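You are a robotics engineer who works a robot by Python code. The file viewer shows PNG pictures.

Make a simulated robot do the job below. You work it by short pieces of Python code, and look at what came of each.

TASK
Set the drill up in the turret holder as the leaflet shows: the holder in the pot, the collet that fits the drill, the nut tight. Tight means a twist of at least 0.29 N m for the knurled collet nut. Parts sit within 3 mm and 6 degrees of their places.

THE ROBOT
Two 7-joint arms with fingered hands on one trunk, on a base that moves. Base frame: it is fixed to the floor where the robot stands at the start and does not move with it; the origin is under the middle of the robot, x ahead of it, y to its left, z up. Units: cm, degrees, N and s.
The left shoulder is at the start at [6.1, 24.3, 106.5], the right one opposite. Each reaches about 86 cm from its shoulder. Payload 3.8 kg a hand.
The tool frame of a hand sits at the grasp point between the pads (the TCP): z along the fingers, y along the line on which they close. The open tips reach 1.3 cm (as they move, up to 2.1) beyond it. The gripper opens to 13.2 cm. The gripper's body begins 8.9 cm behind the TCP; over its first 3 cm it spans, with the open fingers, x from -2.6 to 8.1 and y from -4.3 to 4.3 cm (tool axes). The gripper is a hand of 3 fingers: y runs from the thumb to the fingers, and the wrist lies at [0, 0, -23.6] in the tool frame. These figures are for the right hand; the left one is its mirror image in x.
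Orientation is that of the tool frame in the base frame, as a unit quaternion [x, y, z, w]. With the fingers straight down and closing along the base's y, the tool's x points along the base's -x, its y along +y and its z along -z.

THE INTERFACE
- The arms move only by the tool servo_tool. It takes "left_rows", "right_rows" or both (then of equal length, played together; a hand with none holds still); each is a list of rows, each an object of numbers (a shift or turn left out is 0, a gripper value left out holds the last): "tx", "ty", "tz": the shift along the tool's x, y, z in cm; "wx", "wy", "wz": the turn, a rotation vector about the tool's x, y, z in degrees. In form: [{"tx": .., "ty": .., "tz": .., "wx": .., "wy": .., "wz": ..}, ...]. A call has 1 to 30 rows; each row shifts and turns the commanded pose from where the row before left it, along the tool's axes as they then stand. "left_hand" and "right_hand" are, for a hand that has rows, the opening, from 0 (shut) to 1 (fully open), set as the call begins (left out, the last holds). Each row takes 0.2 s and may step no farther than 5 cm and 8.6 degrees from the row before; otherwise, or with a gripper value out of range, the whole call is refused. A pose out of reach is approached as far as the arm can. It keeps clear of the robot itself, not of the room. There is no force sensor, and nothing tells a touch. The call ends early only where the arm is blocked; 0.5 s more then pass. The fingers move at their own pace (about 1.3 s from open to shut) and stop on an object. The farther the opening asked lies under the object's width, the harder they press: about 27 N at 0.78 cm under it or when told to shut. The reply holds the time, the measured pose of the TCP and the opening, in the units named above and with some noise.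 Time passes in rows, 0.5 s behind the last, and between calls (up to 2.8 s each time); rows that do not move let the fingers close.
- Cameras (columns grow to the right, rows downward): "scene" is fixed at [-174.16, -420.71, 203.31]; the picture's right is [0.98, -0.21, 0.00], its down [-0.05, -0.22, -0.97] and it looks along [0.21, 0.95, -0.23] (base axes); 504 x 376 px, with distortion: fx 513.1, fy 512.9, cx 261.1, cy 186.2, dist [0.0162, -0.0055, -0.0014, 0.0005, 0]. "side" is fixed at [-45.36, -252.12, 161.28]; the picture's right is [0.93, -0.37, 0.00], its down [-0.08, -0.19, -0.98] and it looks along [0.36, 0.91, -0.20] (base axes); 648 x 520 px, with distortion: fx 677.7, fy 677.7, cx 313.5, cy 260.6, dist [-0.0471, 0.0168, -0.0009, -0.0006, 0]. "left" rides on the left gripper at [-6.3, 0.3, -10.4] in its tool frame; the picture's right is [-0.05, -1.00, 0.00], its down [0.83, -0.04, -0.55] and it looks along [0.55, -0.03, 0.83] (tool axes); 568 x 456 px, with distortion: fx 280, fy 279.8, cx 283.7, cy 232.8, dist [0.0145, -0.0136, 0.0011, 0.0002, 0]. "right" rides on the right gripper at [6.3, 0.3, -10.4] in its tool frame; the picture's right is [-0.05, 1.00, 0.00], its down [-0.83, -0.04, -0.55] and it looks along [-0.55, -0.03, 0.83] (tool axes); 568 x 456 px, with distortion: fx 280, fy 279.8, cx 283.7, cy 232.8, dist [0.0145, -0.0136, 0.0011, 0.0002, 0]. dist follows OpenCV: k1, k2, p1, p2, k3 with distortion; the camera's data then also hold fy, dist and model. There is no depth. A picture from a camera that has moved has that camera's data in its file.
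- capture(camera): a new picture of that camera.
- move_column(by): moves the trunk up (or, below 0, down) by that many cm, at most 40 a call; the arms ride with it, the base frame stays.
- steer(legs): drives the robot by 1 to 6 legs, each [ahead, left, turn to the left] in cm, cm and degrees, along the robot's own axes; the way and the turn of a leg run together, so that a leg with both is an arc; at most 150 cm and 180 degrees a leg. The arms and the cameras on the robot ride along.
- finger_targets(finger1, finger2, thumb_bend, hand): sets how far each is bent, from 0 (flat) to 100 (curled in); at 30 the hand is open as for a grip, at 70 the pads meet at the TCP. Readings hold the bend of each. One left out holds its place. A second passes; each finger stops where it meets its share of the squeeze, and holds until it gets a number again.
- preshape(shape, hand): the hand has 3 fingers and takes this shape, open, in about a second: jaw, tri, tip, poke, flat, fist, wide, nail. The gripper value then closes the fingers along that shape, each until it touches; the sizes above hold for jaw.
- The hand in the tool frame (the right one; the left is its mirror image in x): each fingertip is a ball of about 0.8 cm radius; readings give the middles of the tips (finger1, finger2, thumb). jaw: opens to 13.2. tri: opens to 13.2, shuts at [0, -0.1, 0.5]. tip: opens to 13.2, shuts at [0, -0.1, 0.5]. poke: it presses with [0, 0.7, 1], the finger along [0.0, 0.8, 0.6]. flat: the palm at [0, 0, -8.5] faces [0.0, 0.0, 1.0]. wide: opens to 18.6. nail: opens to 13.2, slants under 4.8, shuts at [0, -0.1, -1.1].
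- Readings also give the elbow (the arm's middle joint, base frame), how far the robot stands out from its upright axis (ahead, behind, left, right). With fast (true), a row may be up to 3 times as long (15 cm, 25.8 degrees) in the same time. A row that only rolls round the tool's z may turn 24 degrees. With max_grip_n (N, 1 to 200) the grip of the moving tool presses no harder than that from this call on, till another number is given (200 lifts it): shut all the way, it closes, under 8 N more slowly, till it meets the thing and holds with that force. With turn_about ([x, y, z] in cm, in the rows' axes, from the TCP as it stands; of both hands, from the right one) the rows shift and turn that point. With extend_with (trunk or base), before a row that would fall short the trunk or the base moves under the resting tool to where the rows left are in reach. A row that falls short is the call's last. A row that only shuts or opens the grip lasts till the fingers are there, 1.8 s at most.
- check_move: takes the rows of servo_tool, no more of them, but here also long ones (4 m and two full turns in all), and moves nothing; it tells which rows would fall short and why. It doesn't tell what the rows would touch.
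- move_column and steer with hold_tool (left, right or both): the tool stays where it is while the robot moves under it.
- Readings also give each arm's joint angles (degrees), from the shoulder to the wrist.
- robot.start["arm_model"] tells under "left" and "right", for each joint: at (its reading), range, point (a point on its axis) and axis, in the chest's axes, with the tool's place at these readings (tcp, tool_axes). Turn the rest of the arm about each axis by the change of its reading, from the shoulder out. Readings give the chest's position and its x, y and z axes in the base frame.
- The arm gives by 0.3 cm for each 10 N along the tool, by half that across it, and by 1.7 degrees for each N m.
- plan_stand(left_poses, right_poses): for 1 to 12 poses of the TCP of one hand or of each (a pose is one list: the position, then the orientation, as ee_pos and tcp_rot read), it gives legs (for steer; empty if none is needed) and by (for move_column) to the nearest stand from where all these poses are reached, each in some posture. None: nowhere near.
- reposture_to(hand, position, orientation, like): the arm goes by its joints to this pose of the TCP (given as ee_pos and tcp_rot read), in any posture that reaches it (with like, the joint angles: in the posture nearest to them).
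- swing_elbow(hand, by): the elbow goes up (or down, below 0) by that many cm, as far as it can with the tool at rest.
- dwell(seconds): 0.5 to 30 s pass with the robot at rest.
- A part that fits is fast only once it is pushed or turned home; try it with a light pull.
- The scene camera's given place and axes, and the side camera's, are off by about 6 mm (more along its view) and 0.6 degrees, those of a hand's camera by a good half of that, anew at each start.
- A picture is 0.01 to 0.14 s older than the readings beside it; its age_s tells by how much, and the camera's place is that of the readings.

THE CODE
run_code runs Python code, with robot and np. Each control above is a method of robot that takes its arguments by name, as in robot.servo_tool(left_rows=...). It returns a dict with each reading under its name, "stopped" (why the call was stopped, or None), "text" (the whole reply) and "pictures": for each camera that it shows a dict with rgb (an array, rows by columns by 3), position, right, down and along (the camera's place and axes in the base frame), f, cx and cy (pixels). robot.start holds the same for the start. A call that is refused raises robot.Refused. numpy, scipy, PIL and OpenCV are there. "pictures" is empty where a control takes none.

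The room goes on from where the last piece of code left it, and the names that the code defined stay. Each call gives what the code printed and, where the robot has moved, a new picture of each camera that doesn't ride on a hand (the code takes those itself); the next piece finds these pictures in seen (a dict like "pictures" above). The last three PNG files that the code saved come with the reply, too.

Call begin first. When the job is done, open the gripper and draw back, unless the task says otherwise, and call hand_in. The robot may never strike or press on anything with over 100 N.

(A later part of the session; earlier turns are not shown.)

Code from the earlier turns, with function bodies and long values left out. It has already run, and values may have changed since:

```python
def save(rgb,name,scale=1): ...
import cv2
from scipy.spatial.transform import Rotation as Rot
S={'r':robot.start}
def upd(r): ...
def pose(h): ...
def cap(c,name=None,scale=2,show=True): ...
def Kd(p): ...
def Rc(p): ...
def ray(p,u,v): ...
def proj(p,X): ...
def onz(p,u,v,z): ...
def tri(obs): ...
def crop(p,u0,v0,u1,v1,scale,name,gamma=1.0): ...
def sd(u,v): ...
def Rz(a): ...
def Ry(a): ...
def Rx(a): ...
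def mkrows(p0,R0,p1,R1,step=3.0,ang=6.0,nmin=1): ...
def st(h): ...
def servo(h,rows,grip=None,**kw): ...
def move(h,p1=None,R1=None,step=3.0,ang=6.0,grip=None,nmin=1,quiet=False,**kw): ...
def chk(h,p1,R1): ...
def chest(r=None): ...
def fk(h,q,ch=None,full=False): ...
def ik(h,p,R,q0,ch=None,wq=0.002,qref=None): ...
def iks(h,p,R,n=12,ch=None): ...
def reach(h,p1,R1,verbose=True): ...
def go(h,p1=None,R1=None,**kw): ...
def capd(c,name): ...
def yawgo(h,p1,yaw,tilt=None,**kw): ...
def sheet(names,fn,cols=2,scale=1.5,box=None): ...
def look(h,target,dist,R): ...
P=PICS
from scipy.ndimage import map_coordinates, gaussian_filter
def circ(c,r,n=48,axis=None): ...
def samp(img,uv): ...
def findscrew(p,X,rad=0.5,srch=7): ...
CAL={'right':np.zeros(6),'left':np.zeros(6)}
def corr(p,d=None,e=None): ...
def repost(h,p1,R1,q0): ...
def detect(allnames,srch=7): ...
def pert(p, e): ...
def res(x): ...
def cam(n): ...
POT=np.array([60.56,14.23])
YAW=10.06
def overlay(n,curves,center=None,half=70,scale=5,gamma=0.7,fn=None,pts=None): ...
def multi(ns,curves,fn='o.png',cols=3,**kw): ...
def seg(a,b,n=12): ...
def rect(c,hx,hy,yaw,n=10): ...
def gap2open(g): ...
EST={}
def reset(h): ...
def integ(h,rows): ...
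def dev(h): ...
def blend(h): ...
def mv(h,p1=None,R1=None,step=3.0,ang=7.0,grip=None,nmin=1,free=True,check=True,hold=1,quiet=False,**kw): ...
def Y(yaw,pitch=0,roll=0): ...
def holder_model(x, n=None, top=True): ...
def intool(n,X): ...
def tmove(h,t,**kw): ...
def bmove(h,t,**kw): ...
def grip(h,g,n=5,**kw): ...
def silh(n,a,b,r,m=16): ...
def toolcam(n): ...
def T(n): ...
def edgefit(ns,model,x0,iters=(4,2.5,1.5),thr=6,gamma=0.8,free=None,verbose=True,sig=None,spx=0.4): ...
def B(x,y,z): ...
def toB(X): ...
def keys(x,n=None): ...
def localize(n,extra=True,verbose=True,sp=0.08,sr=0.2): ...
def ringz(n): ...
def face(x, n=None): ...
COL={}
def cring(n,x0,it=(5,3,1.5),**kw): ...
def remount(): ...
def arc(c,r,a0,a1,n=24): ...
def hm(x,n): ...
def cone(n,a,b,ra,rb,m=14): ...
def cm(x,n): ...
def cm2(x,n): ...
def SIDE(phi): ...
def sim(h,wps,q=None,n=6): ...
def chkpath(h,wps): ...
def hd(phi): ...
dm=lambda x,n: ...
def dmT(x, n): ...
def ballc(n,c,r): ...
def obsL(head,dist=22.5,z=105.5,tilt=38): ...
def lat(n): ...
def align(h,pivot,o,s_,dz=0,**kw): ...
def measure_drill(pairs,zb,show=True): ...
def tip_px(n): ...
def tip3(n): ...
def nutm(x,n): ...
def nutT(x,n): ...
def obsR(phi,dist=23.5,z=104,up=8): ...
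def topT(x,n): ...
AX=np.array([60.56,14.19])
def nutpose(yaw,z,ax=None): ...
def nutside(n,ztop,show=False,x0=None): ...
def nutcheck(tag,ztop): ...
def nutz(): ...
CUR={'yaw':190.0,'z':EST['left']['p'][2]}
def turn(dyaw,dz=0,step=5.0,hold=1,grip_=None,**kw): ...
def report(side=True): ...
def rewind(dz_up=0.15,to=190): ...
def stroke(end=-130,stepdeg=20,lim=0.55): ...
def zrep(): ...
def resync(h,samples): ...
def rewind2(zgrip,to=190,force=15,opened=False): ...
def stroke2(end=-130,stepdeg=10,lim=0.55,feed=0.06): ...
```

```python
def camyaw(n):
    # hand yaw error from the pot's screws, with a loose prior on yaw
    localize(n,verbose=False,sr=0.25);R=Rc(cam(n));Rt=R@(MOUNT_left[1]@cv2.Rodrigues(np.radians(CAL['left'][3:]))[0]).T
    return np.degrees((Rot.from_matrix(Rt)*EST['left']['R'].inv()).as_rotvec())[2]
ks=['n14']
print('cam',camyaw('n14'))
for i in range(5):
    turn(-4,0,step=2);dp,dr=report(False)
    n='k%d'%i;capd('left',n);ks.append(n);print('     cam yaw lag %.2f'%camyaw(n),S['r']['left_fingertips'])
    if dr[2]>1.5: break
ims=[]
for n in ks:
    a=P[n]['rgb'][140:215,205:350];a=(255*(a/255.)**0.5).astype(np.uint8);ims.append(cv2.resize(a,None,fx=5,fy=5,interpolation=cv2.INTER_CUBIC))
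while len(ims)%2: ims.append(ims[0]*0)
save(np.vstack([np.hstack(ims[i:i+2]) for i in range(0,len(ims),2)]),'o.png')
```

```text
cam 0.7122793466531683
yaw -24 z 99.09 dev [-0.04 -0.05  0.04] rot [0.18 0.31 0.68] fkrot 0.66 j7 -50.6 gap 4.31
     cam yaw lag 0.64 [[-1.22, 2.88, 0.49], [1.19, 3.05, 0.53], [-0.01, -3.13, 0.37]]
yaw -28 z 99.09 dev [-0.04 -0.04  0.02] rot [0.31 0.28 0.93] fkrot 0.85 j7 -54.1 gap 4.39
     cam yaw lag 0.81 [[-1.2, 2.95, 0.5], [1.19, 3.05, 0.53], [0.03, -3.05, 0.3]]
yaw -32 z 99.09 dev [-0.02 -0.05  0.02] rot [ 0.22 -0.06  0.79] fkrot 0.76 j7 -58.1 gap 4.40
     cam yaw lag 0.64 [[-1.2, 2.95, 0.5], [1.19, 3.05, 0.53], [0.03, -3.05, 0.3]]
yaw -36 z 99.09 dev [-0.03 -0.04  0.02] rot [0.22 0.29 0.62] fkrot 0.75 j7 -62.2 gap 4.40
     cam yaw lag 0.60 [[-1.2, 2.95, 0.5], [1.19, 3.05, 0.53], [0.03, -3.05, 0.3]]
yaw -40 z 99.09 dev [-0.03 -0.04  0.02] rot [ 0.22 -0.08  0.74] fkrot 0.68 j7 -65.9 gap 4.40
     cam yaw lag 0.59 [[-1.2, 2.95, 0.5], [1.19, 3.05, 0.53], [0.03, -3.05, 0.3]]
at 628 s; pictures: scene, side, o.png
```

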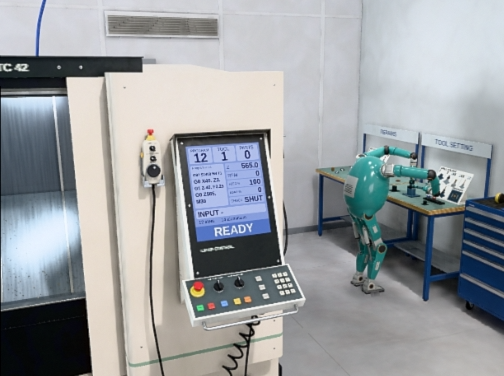

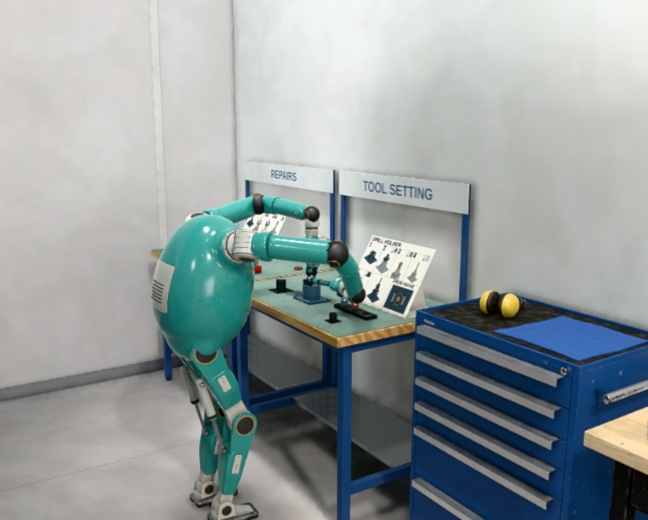

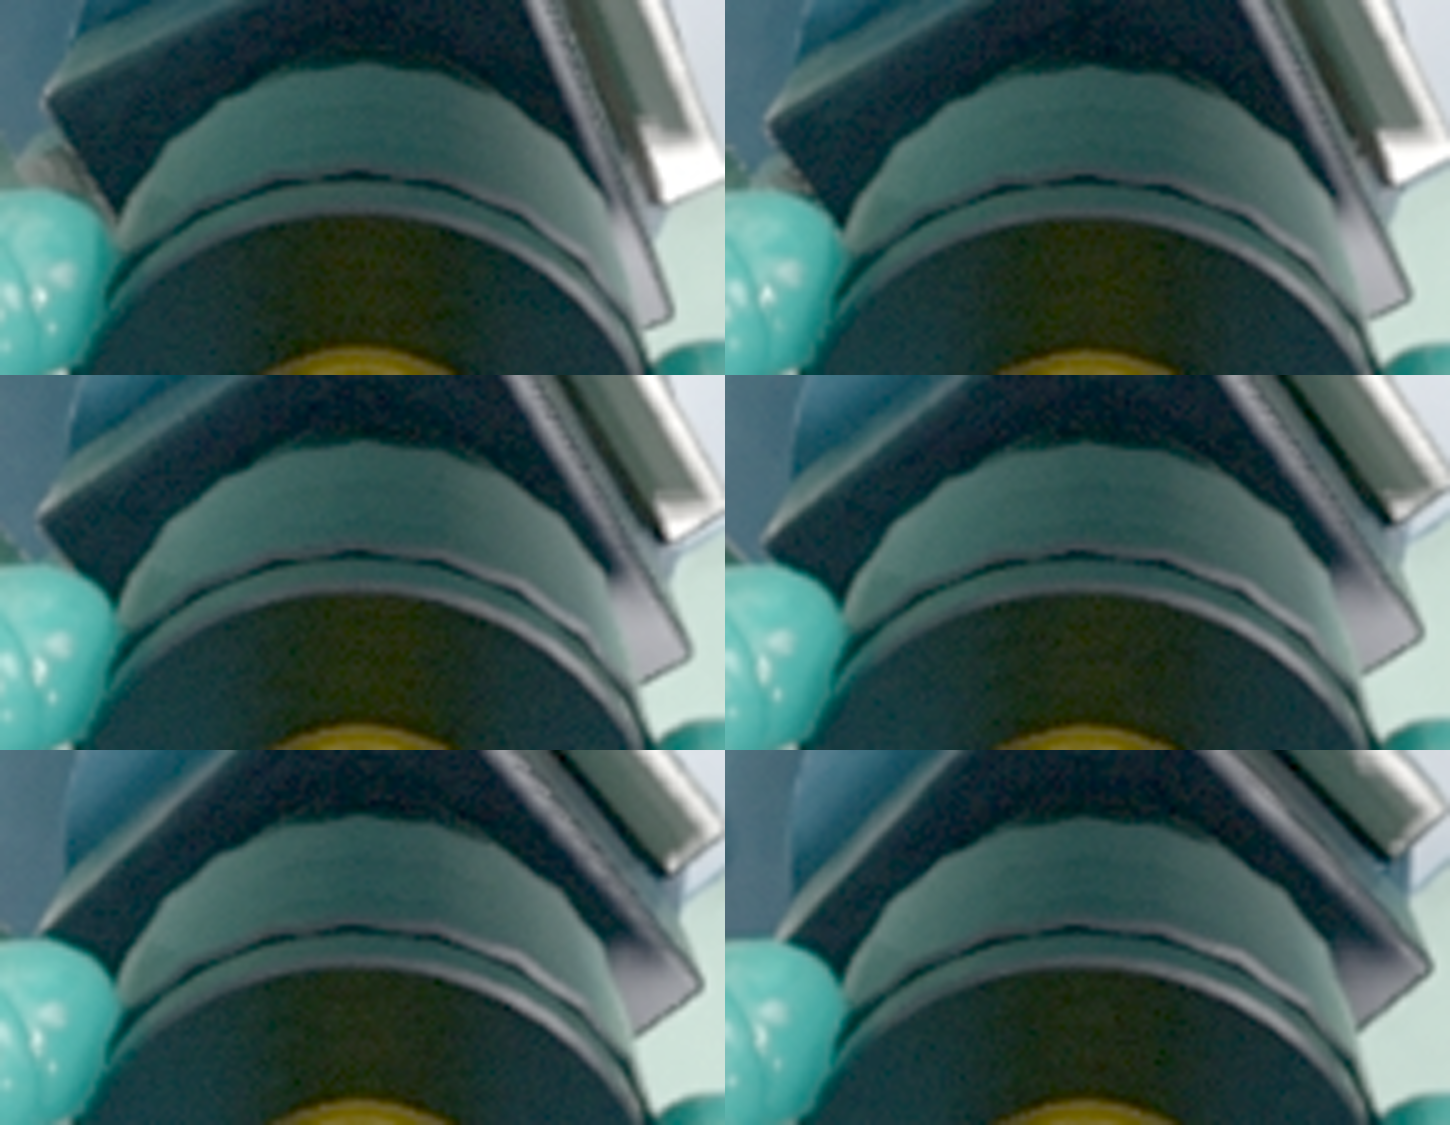

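```python
def knurl(n):
    # phase of the 24 knurl facets against the hand, from the dark step line near the nut's top
    t=T(n);pc=cam(t);img=gaussian_filter(255*(P[n]['rgb'].mean(2)/255.)**0.5,0.4)
    a=np.radians(np.linspace(180-48,180+48,193));rr=np.linspace(2.25,2.75,51);out=[]
    z=KZ
    for ai in a:
        X=np.c_[KC[0]+rr*np.cos(ai),KC[1]+rr*np.sin(ai),z+0*rr];v=samp(img,proj(pc,X))
        w=np.clip(np.median(v)-v,0,None)**2;out.append((w*rr).sum()/(w.sum()+1e-9))
    out=np.array(out);out-=np.polyval(np.polyfit(a,out,4),a)
    res={}
    for m in (20,22,24,26,28,30): res[m]=(out*np.exp(-1j*m*(a-np.pi))).mean()
    return res
KC=[0.2,0.1];KZ=0.17
for n in ks:
    r_=knurl(n);print(n,{m:round(abs(v)*1000,1) for m,v in r_.items()},'phase deg',round(np.degrees(np.angle(r_[24]))/24,2))
for i in range(8):
    turn(-5,0,step=2);dp,dr=report(False)
    n='k%d'%len(ks);capd('left',n);ks.append(n);r_=knurl(n);print('     cam yaw lag %.2f'%camyaw(n),'knurl %.2f amp %.1f'%(np.degrees(np.angle(r_[24]))/24,abs(r_[24])*1000))
    if dr[2]>1.5: break
ims=[]
for n in ks[-8:]:
    a=P[n]['rgb'][150:205,205:350];a=(255*(a/255.)**0.5).astype(np.uint8);ims.append(cv2.resize(a,None,fx=5,fy=5,interpolation=cv2.INTER_CUBIC))
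while len(ims)%2: ims.append(ims[0]*0)
save(np.vstack([np.hstack(ims[i:i+2]) for i in range(0,len(ims),2)]),'o.png')
```

```text
n14 {20: np.float64(3.2), 22: np.float64(7.8), 24: np.float64(16.8), 26: np.float64(13.5), 28: np.float64(4.2), 30: np.float64(4.9)} phase deg 4.2
k0 {20: np.float64(6.0), 22: np.float64(3.8), 24: np.float64(14.5), 26: np.float64(10.5), 28: np.float64(5.5), 30: np.float64(7.1)} phase deg 3.68
k1 {20: np.float64(2.9), 22: np.float64(4.9), 24: np.float64(12.5), 26: np.float64(8.6), 28: np.float64(5.3), 30: np.float64(6.6)} phase deg 4.35
k2 {20: np.float64(4.5), 22: np.float64(4.7), 24: np.float64(11.5), 26: np.float64(7.2), 28: np.float64(4.6), 30: np.float64(5.3)} phase deg 4.72
k3 {20: np.float64(4.3), 22: np.float64(3.9), 24: np.float64(11.9), 26: np.float64(9.2), 28: np.float64(5.0), 30: np.float64(6.5)} phase deg 4.65
k4 {20: np.float64(5.4), 22: np.float64(3.9), 24: np.float64(12.4), 26: np.float64(8.3), 28: np.float64(5.6), 30: np.float64(6.1)} phase deg 5.1
yaw -45 z 99.09 dev [-0.01 -0.05  0.01] rot [0.3  0.12 0.84] fkrot 1.07 j7 -70.6 gap 4.40
     cam yaw lag 0.82 knurl 5.33 amp 12.2
yaw -50 z 99.09 dev [ 0.04 -0.07  0.  ] rot [ 0.31 -0.15  1.07] fkrot 1.03 j7 -75.4 gap 4.43
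     cam yaw lag 1.07 knurl 6.51 amp 6.2
yaw -55 z 99.09 dev [ 0.06 -0.07  0.01] rot [0.21 0.15 1.15] fkrot 1.10 j7 -80.5 gap 4.42
     cam yaw lag 0.79 knurl 7.14 amp 7.8
yaw -60 z 99.09 dev [ 0.22 -0.21 -0.04] rot [ 0.2  -0.11  0.41] fkrot 0.50 j7 -85.9 gap 4.43
     cam yaw lag 0.33 knurl 1.73 amp 12.2
yaw -65 z 99.09 dev [ 0.1  -0.35  0.14] rot [-0.12 -0.19  0.83] fkrot 0.86 j7 -90.6 gap 4.32
     cam yaw lag 0.48 knurl 0.40 amp 10.1
yaw -70 z 99.09 dev [ 0.1  -0.4   0.16] rot [-0.16 -0.03  1.03] fkrot 1.03 j7 -95.3 gap 4.30
     cam yaw lag 0.92 knurl -0.72 amp 4.4
yaw -75 z 99.09 dev [ 0.19 -0.49  0.17] rot [-0.11  0.23  0.85] fkrot 0.93 j7 -100.5 gap 4.29
     cam yaw lag 0.85 knurl -4.21 amp 5.8
yaw -80 z 99.09 dev [ 0.16 -0.51  0.17] rot [0.16 0.01 1.2 ] fkrot 1.00 j7 -105.1 gap 4.29
     cam yaw lag 0.86 knurl -4.50 amp 11.2
at 640 s; pictures: scene, side, o.png
```

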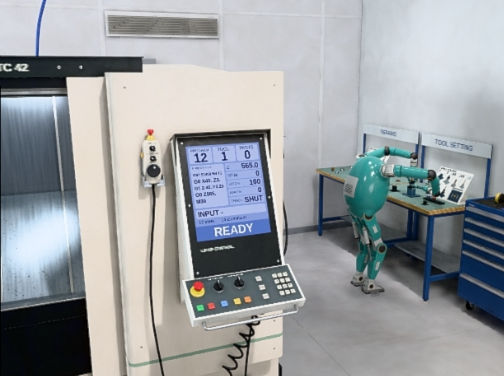

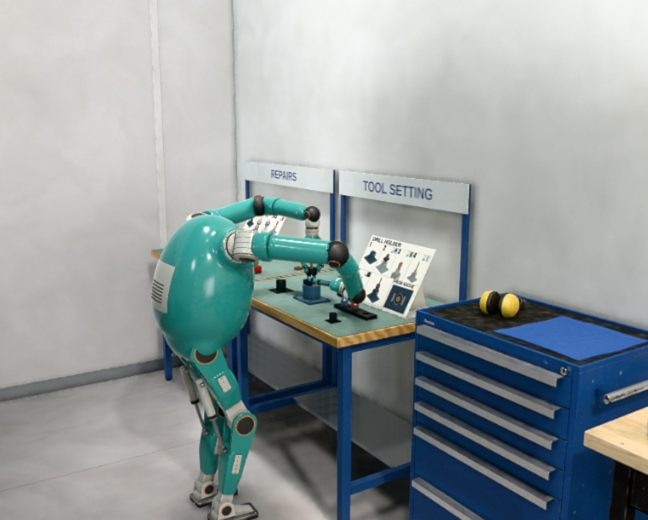

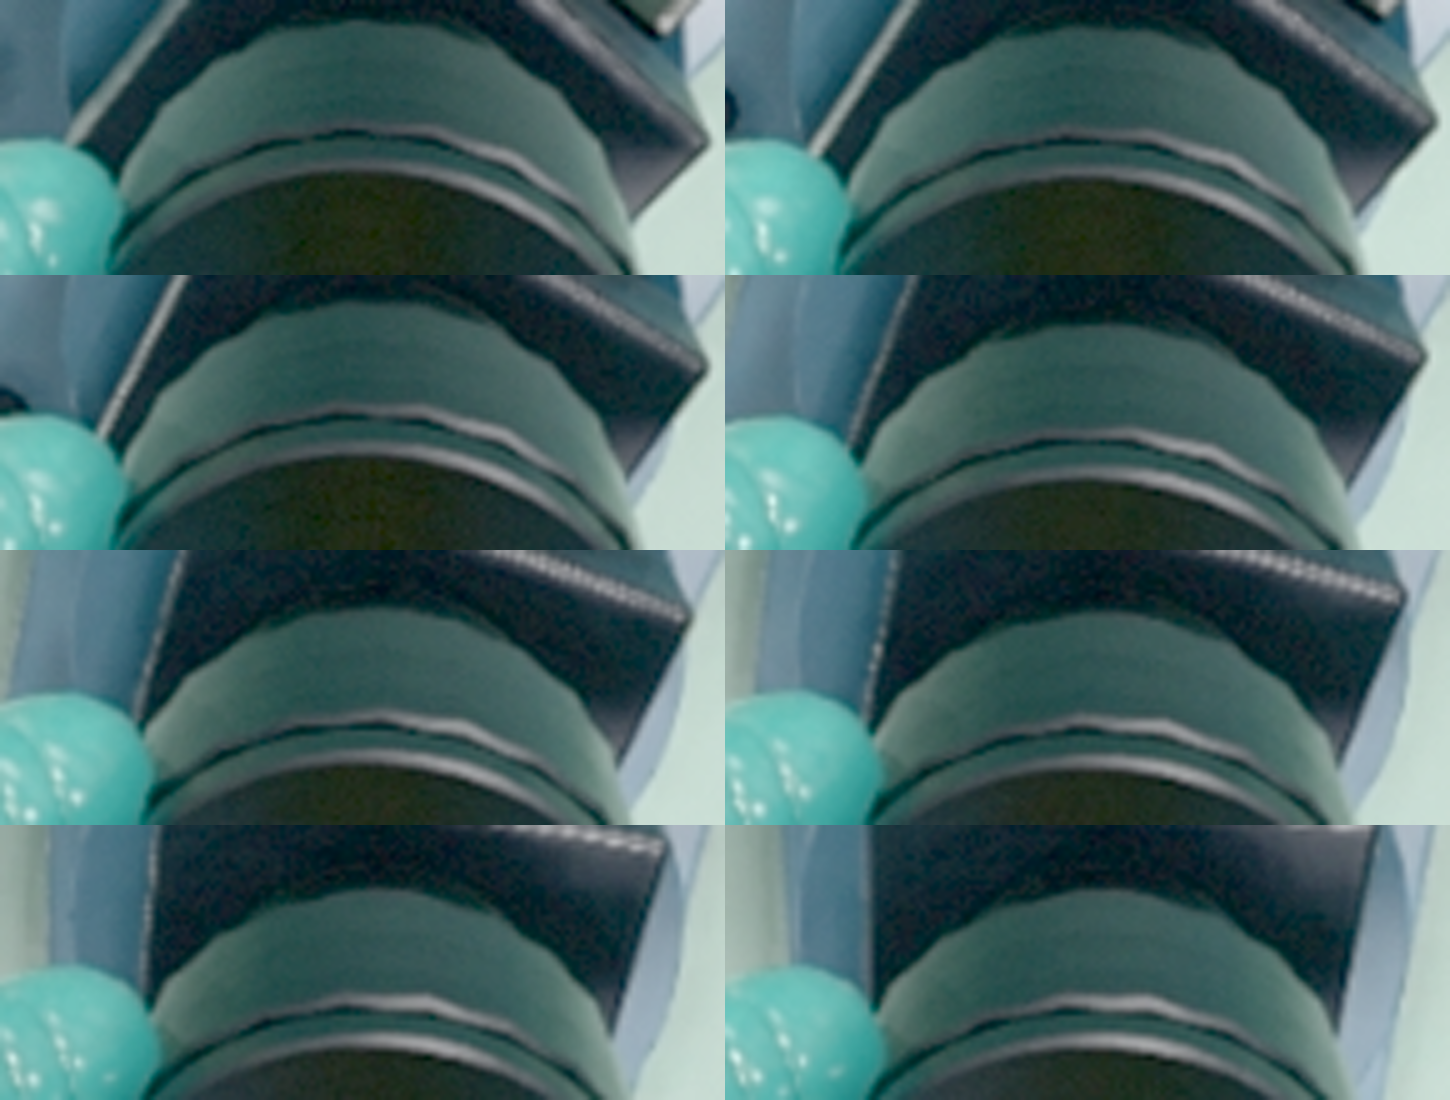

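```python
turn(1.0,0);report(False)
grip('left',gap2open(5.6),3);grip('left',gap2open(7.0),2);report(False)
capd('left','k_open');print('cam lag open %.2f'%camyaw('k_open'))
sm=[];turn(0,0.6)
for i in range(5): turn(36,0,step=8);sm.append(dev('left'))
resync('left',sm)
turn(0,99.1-CUR['z']);report()
base=[]
for i in range(4):
    turn(-1.0 if i%2==0 else 1.0,0);capd('left','tmpk');base.append((dev('left')[1][2],camyaw('tmpk')))
print('baseline',np.array(base))
capd('left','n15');capd('right','m15');localize('m15');localize('n15')
save(np.hstack([overlay('m15',[],center=[*AX,102.5],half=105,scale=4,gamma=0.6),overlay('n15',[],center=[*AX,101.5],half=140,scale=3,gamma=0.6)]),'o.png')
```

```text
yaw -79 z 99.09 dev [ 0.16 -0.5   0.17] rot [-0.16 -0.02  0.7 ] fkrot 0.78 j7 -104.4 gap 4.29
left gap 5.59 tips [[-1.21, 3.58, 0.58], [1.19, 3.58, 0.54], [0.03, -3.69, 0.41]] bend [53.0, 53.0, 53.0] dev [ 0.18 -0.16  0.04] [-0.07 -0.09  0.03]
left gap 6.94 tips [[-1.2, 4.32, 0.6], [1.23, 4.29, 0.49], [0.0, -4.43, 0.33]] bend [49.0, 49.0, 49.0] dev [ 0.18 -0.17  0.04] [-0.07 -0.09  0.03]
yaw -79 z 99.09 dev [ 0.18 -0.17  0.04] rot [-0.07 -0.09  0.03] fkrot -0.01 j7 -105.4 gap 6.94
cam lag open 0.03
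resync [ 0.18 -0.24  0.12] [0.03 0.02 0.09]
yaw 101 z 99.10 dev [ 0.07  0.   -0.09] rot [ 0.   -0.    0.03] fkrot 0.04 j7 71.0 gap 6.95 | nut top 99.46 lat 0.05 tilt 0.0
baseline [[-0.02  0.23]
 [-0.13  0.02]
 [-0.18 -0.01]
 [-0.04  0.06]]
m15 screws [0, 3] e [ 0.07 -0.1  -0.14 -0.24 -0.09 -0.05] res [ 0.08  0.06 -0.03  0.08]
n15 screws [1, 2] e [ 0.07 -0.04  0.03 -0.04 -0.1   0.12] res [-0.04  0.11  0.08 -0.07]
at 657 s; pictures: scene, side, o.png
```

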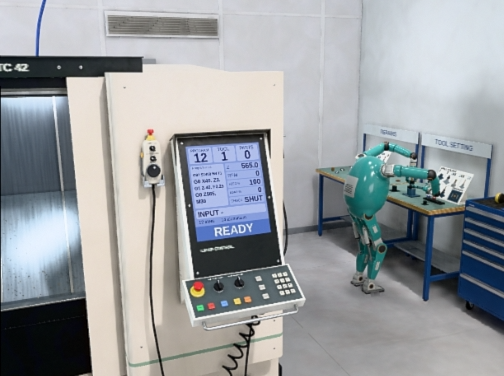

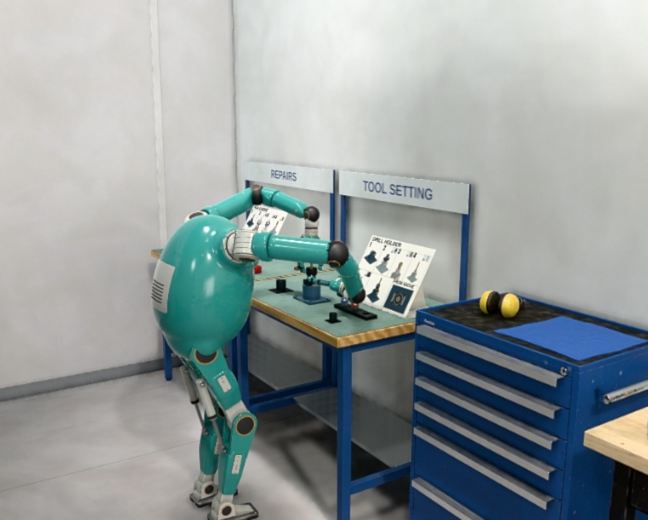

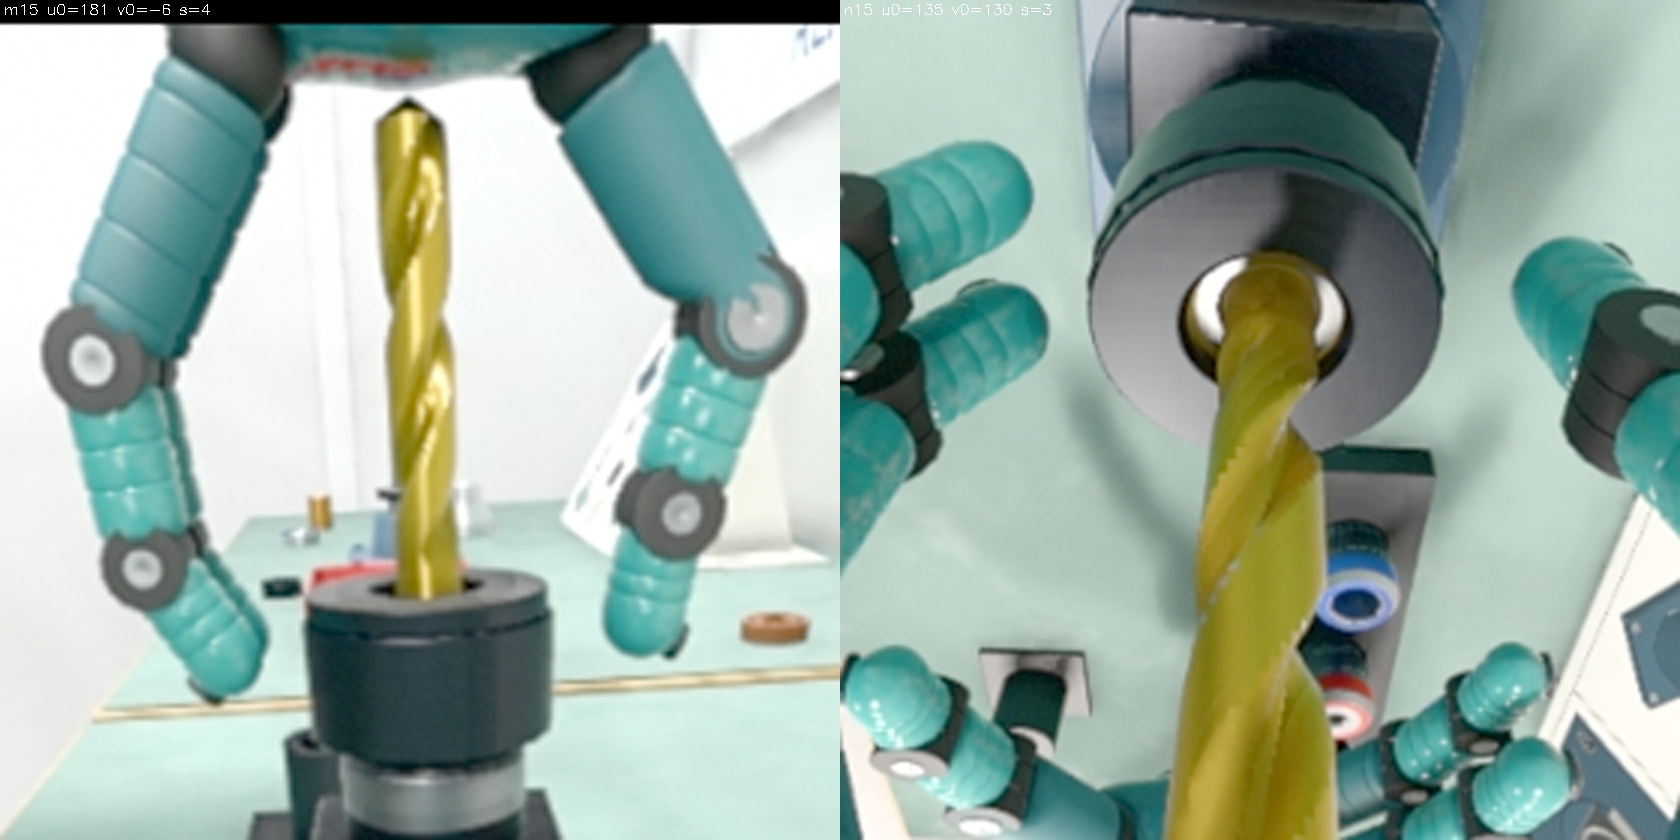

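```python
grip('left',gap2open(5.6),2);grip('left',0,6,max_grip_n=22);report(False)
capd('left','q0');r_=knurl('q0');print('cam %.2f knurl %.2f'%(camyaw('q0'),np.degrees(np.angle(r_[24]))/24))
for i in range(10):
    turn(-0.6,0,hold=2);dp,dr=report(False)
    n='q%d'%(i+1);capd('left',n);r_=knurl(n);cy=camyaw(n);print('     cmd turned %.1f cam lag %.2f'%(0.6*(i+1),cy),'knurl %.2f amp %.1f'%(np.degrees(np.angle(r_[24]))/24,abs(r_[24])*1000))
    if (dr[2]+cy)/2>1.2 or np.linalg.norm(dp[:2])>0.35: break
```

```text
left gap 5.62 tips [[-1.2, 3.62, 0.47], [1.24, 3.62, 0.56], [-0.02, -3.62, 0.39]] bend [53.0, 53.0, 53.0] dev [ 0.09  0.   -0.06] [-0.    0.   -0.04]
left gap 4.32 tips [[-1.22, 2.84, 0.47], [1.21, 3.08, 0.48], [0.02, -3.06, 0.4]] bend [57.0, 56.0, 57.0] dev [ 0.11  0.   -0.11] [-0.02  0.16 -0.13]
yaw 101 z 99.10 dev [ 0.11  0.   -0.11] rot [-0.02  0.16 -0.13] fkrot -0.27 j7 70.7 gap 4.32
cam 0.00 knurl -3.51
yaw 100 z 99.10 dev [ 0.12  0.   -0.1 ] rot [-0.1   0.23 -0.01] fkrot 0.02 j7 70.2 gap 4.32
     cmd turned 0.6 cam lag 0.03 knurl -2.42 amp 3.8
yaw 100 z 99.10 dev [ 0.11  0.01 -0.1 ] rot [-0.1   0.24  0.34] fkrot 0.32 j7 69.9 gap 4.32
     cmd turned 1.2 cam lag 0.44 knurl -3.57 amp 3.9
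yaw 99 z 99.10 dev [ 0.12  0.01 -0.1 ] rot [0.06 0.25 0.29] fkrot 0.31 j7 69.2 gap 4.32
     cmd turned 1.8 cam lag 0.36 knurl -2.03 amp 4.8
yaw 99 z 99.10 dev [ 0.11 -0.   -0.1 ] rot [-0.24 -0.1   0.32] fkrot 0.20 j7 68.9 gap 4.32
     cmd turned 2.4 cam lag 0.41 knurl -2.85 amp 3.8
yaw 98 z 99.10 dev [ 0.09  0.01 -0.09] rot [-0.41  0.05  0.44] fkrot 0.51 j7 68.5 gap 4.31
     cmd turned 3.0 cam lag 0.47 knurl -2.37 amp 3.1
yaw 97 z 99.10 dev [ 0.1 -0.  -0.1] rot [0.15 0.17 0.79] fkrot 0.69 j7 68.2 gap 4.31
     cmd turned 3.6 cam lag 0.71 knurl -2.51 amp 4.7
yaw 97 z 99.10 dev [ 0.11 -0.   -0.09] rot [0.23 0.26 0.74] fkrot 0.89 j7 67.6 gap 4.31
     cmd turned 4.2 cam lag 0.96 knurl -1.77 amp 4.1
yaw 96 z 99.10 dev [ 0.1  -0.01 -0.1 ] rot [-0.02  0.32  0.69] fkrot 0.68 j7 66.8 gap 4.32
     cmd turned 4.8 cam lag 0.75 knurl -1.56 amp 4.1
yaw 96 z 99.10 dev [ 0.1  -0.03 -0.09] rot [ 0.08 -0.08  0.56] fkrot 0.58 j7 66.5 gap 4.34
     cmd turned 5.4 cam lag 0.85 knurl -0.21 amp 4.7
yaw 95 z 99.10 dev [ 0.1  -0.04 -0.09] rot [-0.  0.  1.] fkrot 0.95 j7 66.1 gap 4.34
     cmd turned 6.0 cam lag 1.06 knurl -0.72 amp 5.1
at 673 s; pictures: scene, side
```

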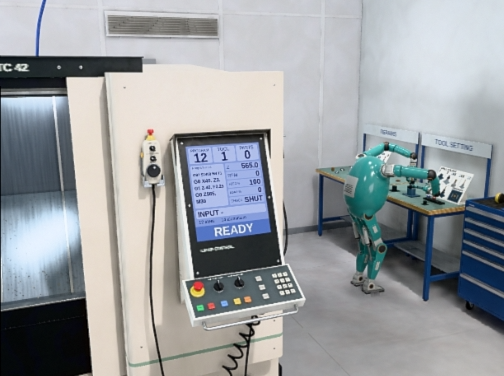

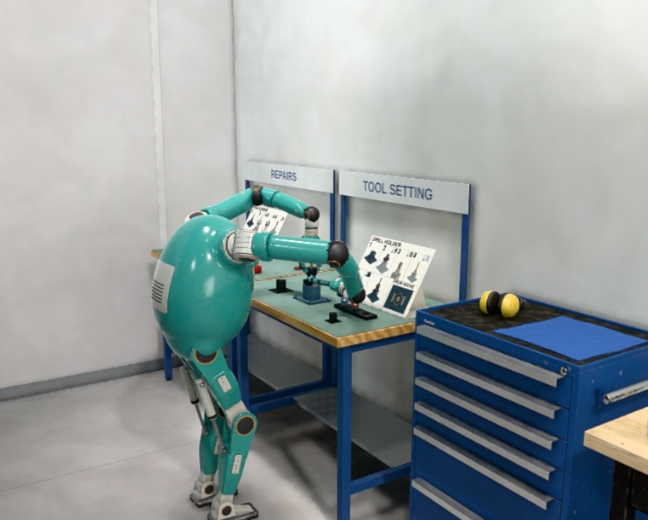

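```python
turn(2.0,0);report(False)
grip('left',gap2open(5.6),3);grip('left',gap2open(9.0),3);report(False)
turn(0,3.0);
reset('left')
bmove('left',[0,0,10.5],step=1.5)
grip('left',1.0,3)
capd('left','z0');capd('right','z1');localize('z0');localize('z1')
xf_=edgefit(['z1'],face,[0,92.0,94.2,2.75],iters=(3,2,1.5),gamma=0.5,thr=3)
x,sl,l,m=nutside('z1',99.45);print('nut',x,np.degrees(sl))
xfl=edgefit(['z0'],lambda x,n:rect(x[:3],2.73,2.73,x[3],14),[*POT,94.18,YAW],free=[0,1,3],iters=(3,2,1.5),gamma=0.5,thr=4);print('flange',toB(xfl[:3]),xfl[3]-YAW)
def dm3(x,n):
    l,v=lat(n);f=lambda z:np.r_[AX,z]+l*(x[0]+x[1]*(z-99))
    return silh(n,f(100),f(106.8),x[2],40)
for n in ['z1','z0']:
    x=edgefit([n],dm3,[0,0,0.62],iters=(4,3,2,1.2),verbose=False);print(n,'drill lat %.2f tilt %.2f'%(x[0],np.degrees(x[1])))
save(np.hstack([overlay('z1',[circ([*AX,107.5],0.05,4)],center=[*AX,97.5],half=150,scale=3,gamma=0.7),overlay('z0',rect(xfl[:3],2.73,2.73,xfl[3],14),center=[*AX,97],half=100,scale=4.5,gamma=0.6)]),'o.png')
```

```text
yaw 97 z 99.10 dev [ 0.09 -0.02 -0.09] rot [-0.16 -0.01  0.54] fkrot 0.54 j7 67.6 gap 4.36
left gap 5.57 tips [[-1.15, 3.5, 0.52], [1.29, 3.69, 0.49], [0.0, -3.7, 0.39]] bend [53.0, 53.0, 53.0] dev [ 0.1   0.03 -0.04] [-0.09  0.08 -0.03]
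left gap 8.67 tips [[-1.23, 5.36, 0.48], [1.17, 5.3, 0.46], [0.1, -5.41, 0.39]] bend [43.0, 43.0, 44.0] dev [-0.07  0.03 -0.07] [-0.09  0.08 -0.03]
yaw 97 z 99.10 dev [-0.07  0.03 -0.07] rot [-0.09  0.08 -0.03] fkrot 0.01 j7 67.1 gap 8.67
left pos [ 60.58  14.35 112.59] ypr [96.97  0.08  0.09] dev [ 0.02 -0.14 -0.08] [0. 0. 0.] gap 8.67 j7 61.8 
left gap 13.16 tips [[-1.16, 7.3, 0.49], [1.19, 7.43, 0.55], [0.09, -7.55, 0.44]] bend [30.0, 30.0, 30.0] dev [-0.01 -0.02 -0.03] [0. 0. 0.]
z0 screws [0, 1, 2, 3] e [ 0.04  0.02 -0.01  0.09 -0.12 -0.05] res [ 0.07 -0.08 -0.06  0.01  0.09  0.03 -0.05  0.01]
z1 screws [0, 3] e [ 0.06 -0.11 -0.14 -0.25 -0.08 -0.05] res [ 0.05  0.07 -0.01  0.08]
fit [-0.12 92.07 94.28  2.73] n 44 med 0.12
nut [ 0.05 99.45  0.    2.52] 0.10994737533848899
fit [60.47 14.18 94.18  9.56] n 39 med 0.34
flange [-0.1  -0.03 94.18] -0.49562655986385273
z1 drill lat -0.01 tilt 0.08
z0 drill lat 0.01 tilt -0.10
at 682 s; pictures: scene, side, o.png
```

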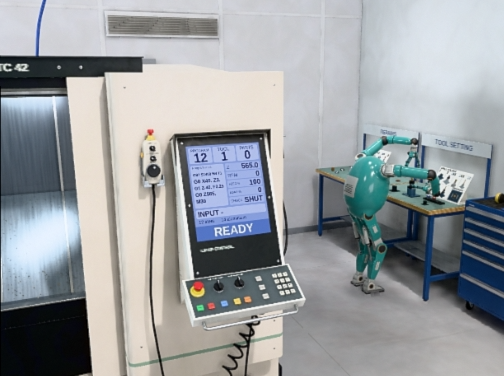

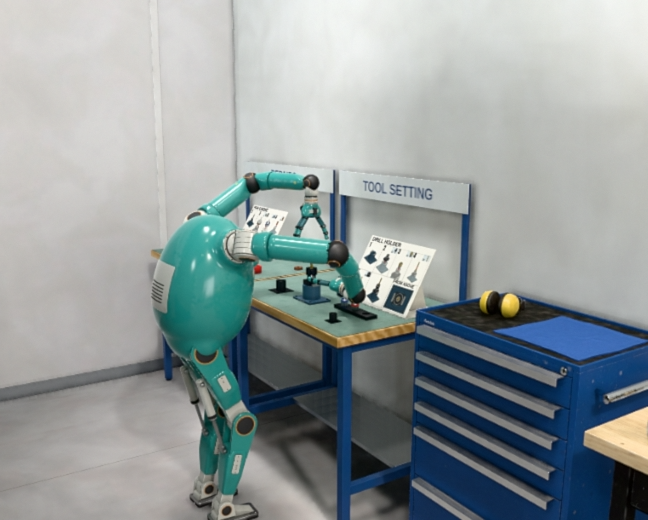

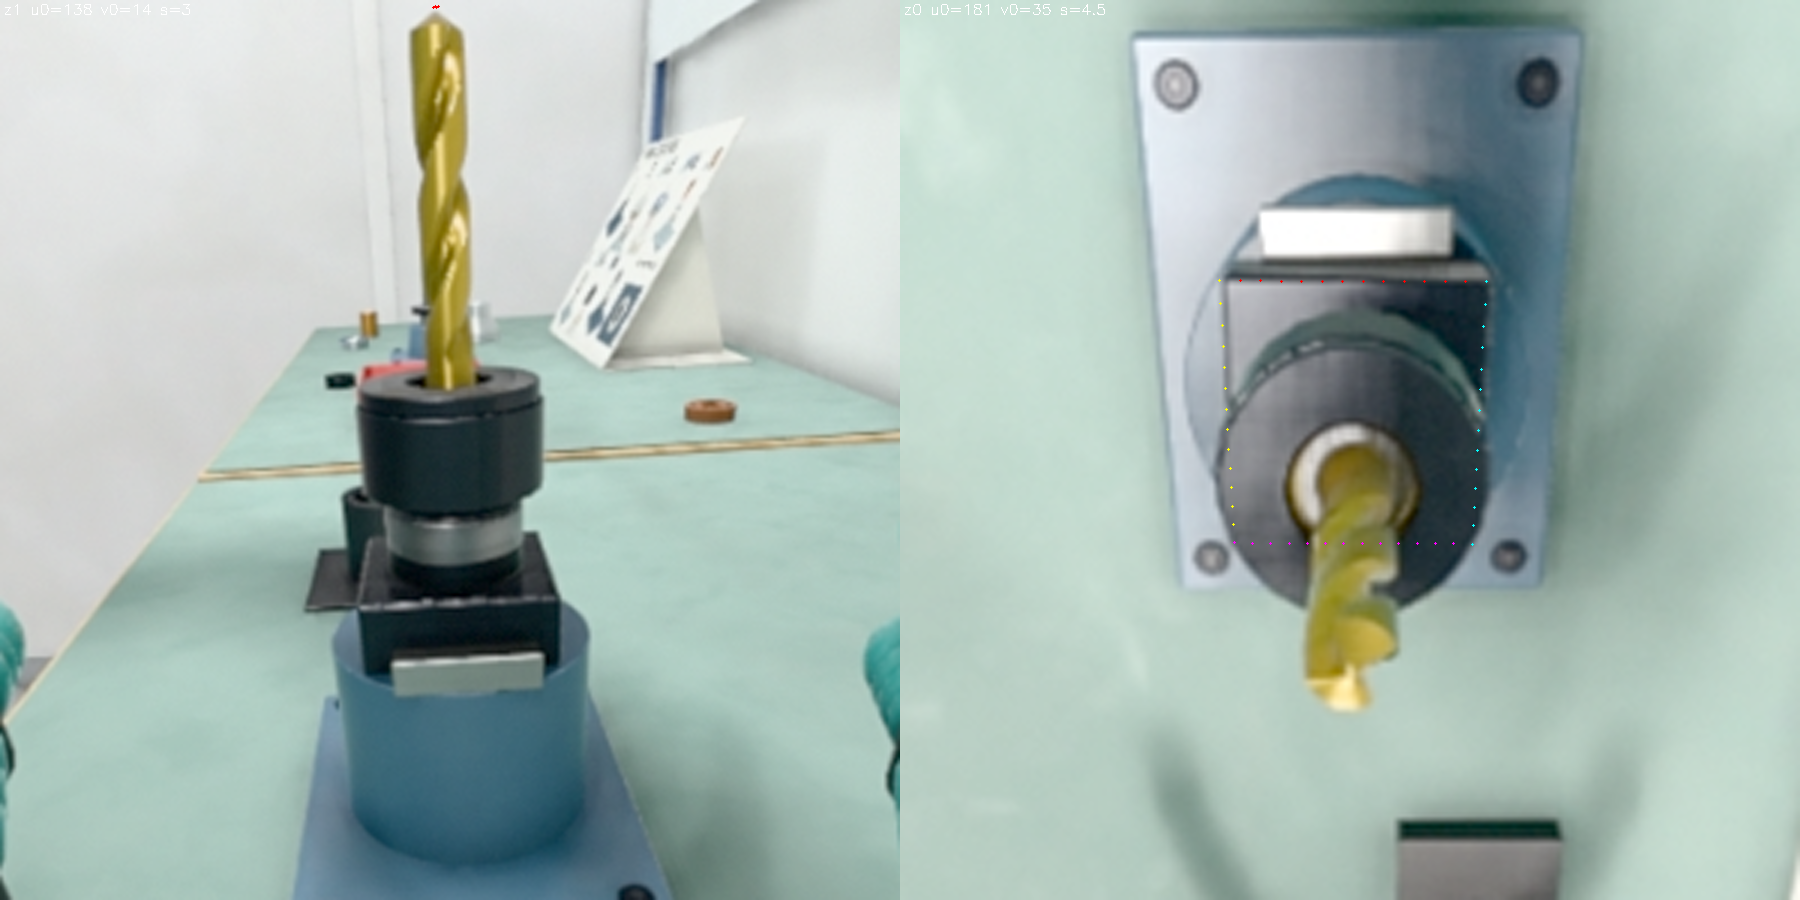

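```python
bmove('left',[0,0,3],step=1.5)
mv('left',[52,40,116],Y(100,15))
p1,R1=obsR(90,dist=36,z=118,up=0);print(p1)
bmove('right',[0,0,8],step=2)
mv('right',p1,R1)
upd(robot.dwell(seconds=2))
capd('right','zz');capd('left','zl')
for k in 'br':
    X=COL[k][:3].copy();X[2]=89.42;print(k,proj(cam('zl'),X))
sheet(['zz','zl'],'a.png',2,1.5)
print(S['r']['text'])
```

```text
left pos [ 60.7   14.52 115.49] ypr [96.97  0.08  0.09] dev [ 0.13  0.13 -0.13] [0. 0. 0.] gap 13.16 j7 60.3 
left pos [ 52.05  39.83 116.  ] ypr [100.16  15.01   0.03] dev [ 0.05 -0.17  0.  ] [-0.02  0.02  0.15] gap 13.16 j7 38.3 
[ 60.26 -11.37 111.7 ]
right pos [ 61.93   1.92 105.93] ypr [ 97.82  84.08 179.96] dev [-0.03  0.08  0.06] [-0.09 -0.01 -0.13] gap 13.19 j7 133.3 
right pos [ 60.27 -11.36 111.73] ypr [-161.54   89.82  -71.59] dev [0.01 0.01 0.03] [-0.06  0.17  0.06] gap 13.19 j7 148.3 
b [[309.64 277.78]]
r [[306.07 294.01]]
time_s: 690.8
left_ee_pos: [52.03, 39.84, 116.0]
left_tcp_rot: [0.76, -0.636, 0.1, 0.084]
left_finger_gap: 13.16
left_shape: jaw
left_bend: [30.0, 30.0, 30.0]
left_fingertips: [[-1.16, 7.3, 0.49], [1.19, 7.43, 0.55], [0.09, -7.55, 0.44]]
left_joint angles: [119.5, 89.4, -80.5, 98.3, -54.3, 95.1, 39.4]
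left_elbow: [24.16, 56.93, 130.41]
right_ee_pos: [60.27, -11.36, 111.73]
right_tcp_rot: [0.501, 0.499, 0.499, -0.5]
right_finger_gap: 13.19
right_shape: jaw
right_bend: [30.0, 30.0, 30.0]
right_fingertips: [[1.19, 7.46, 0.55], [-1.17, 7.35, 0.45], [0.06, -7.46, 0.43]]
right_joint angles: [97.9, 102.3, -106.7, 108.8, 25.2, 61.7, 148.2]
right_elbow: [36.31, -46.84, 125.18]
trunk travel left (down, up): [-45.7, 2.5]
robot x, y, heading: [14.37, 4.27, 10.2]
stands out: [51.7, 28.0, 57.2, 61.3]
chest position: [14.9, 4.32, 116.26]
chest axes: [[0.9574, 0.1684, -0.2347], [-0.1733, 0.9849, 0.0], [0.2312, 0.0407, 0.9721]]
at 691 s; pictures: scene, side, a.png
```

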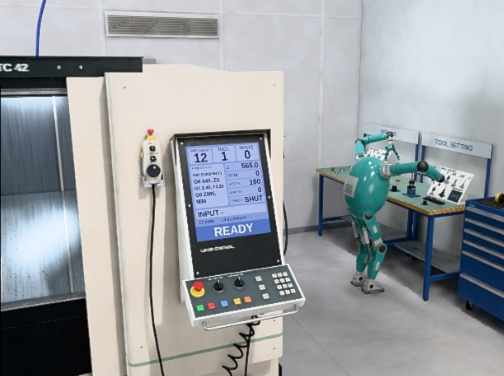

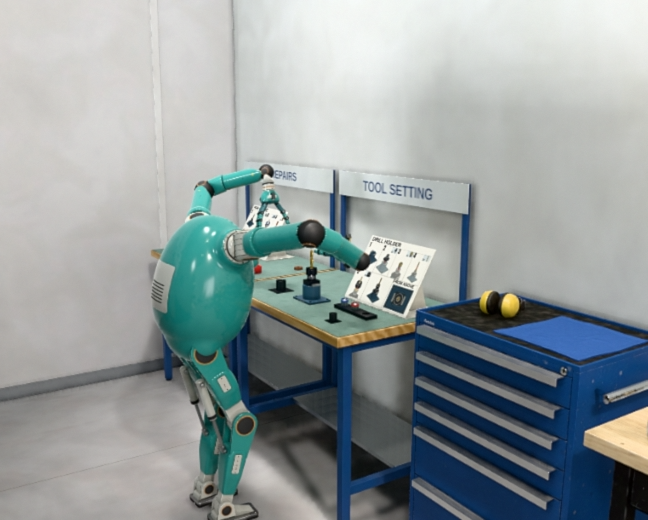

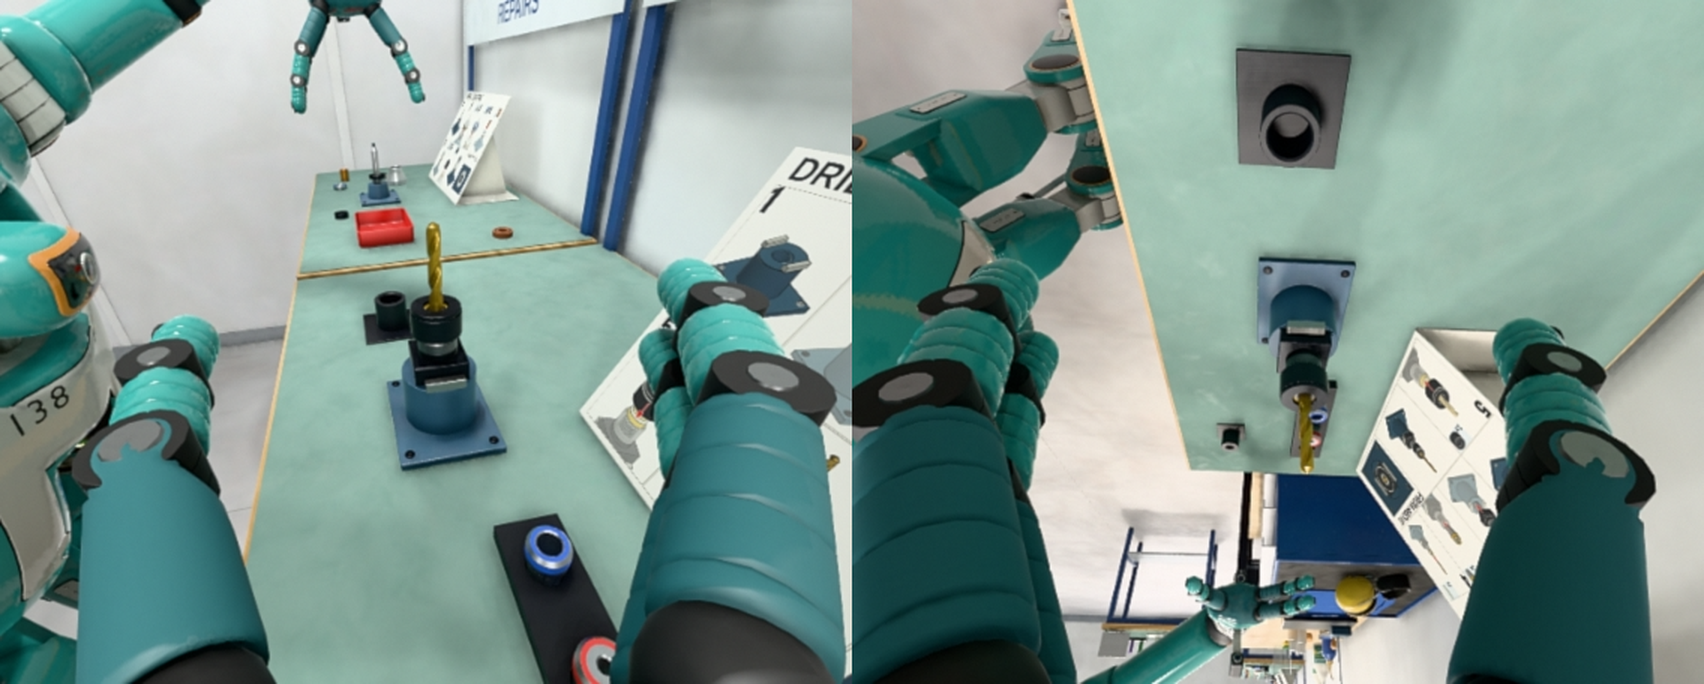

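Request:
hand_in()

```text
Handed in.
```

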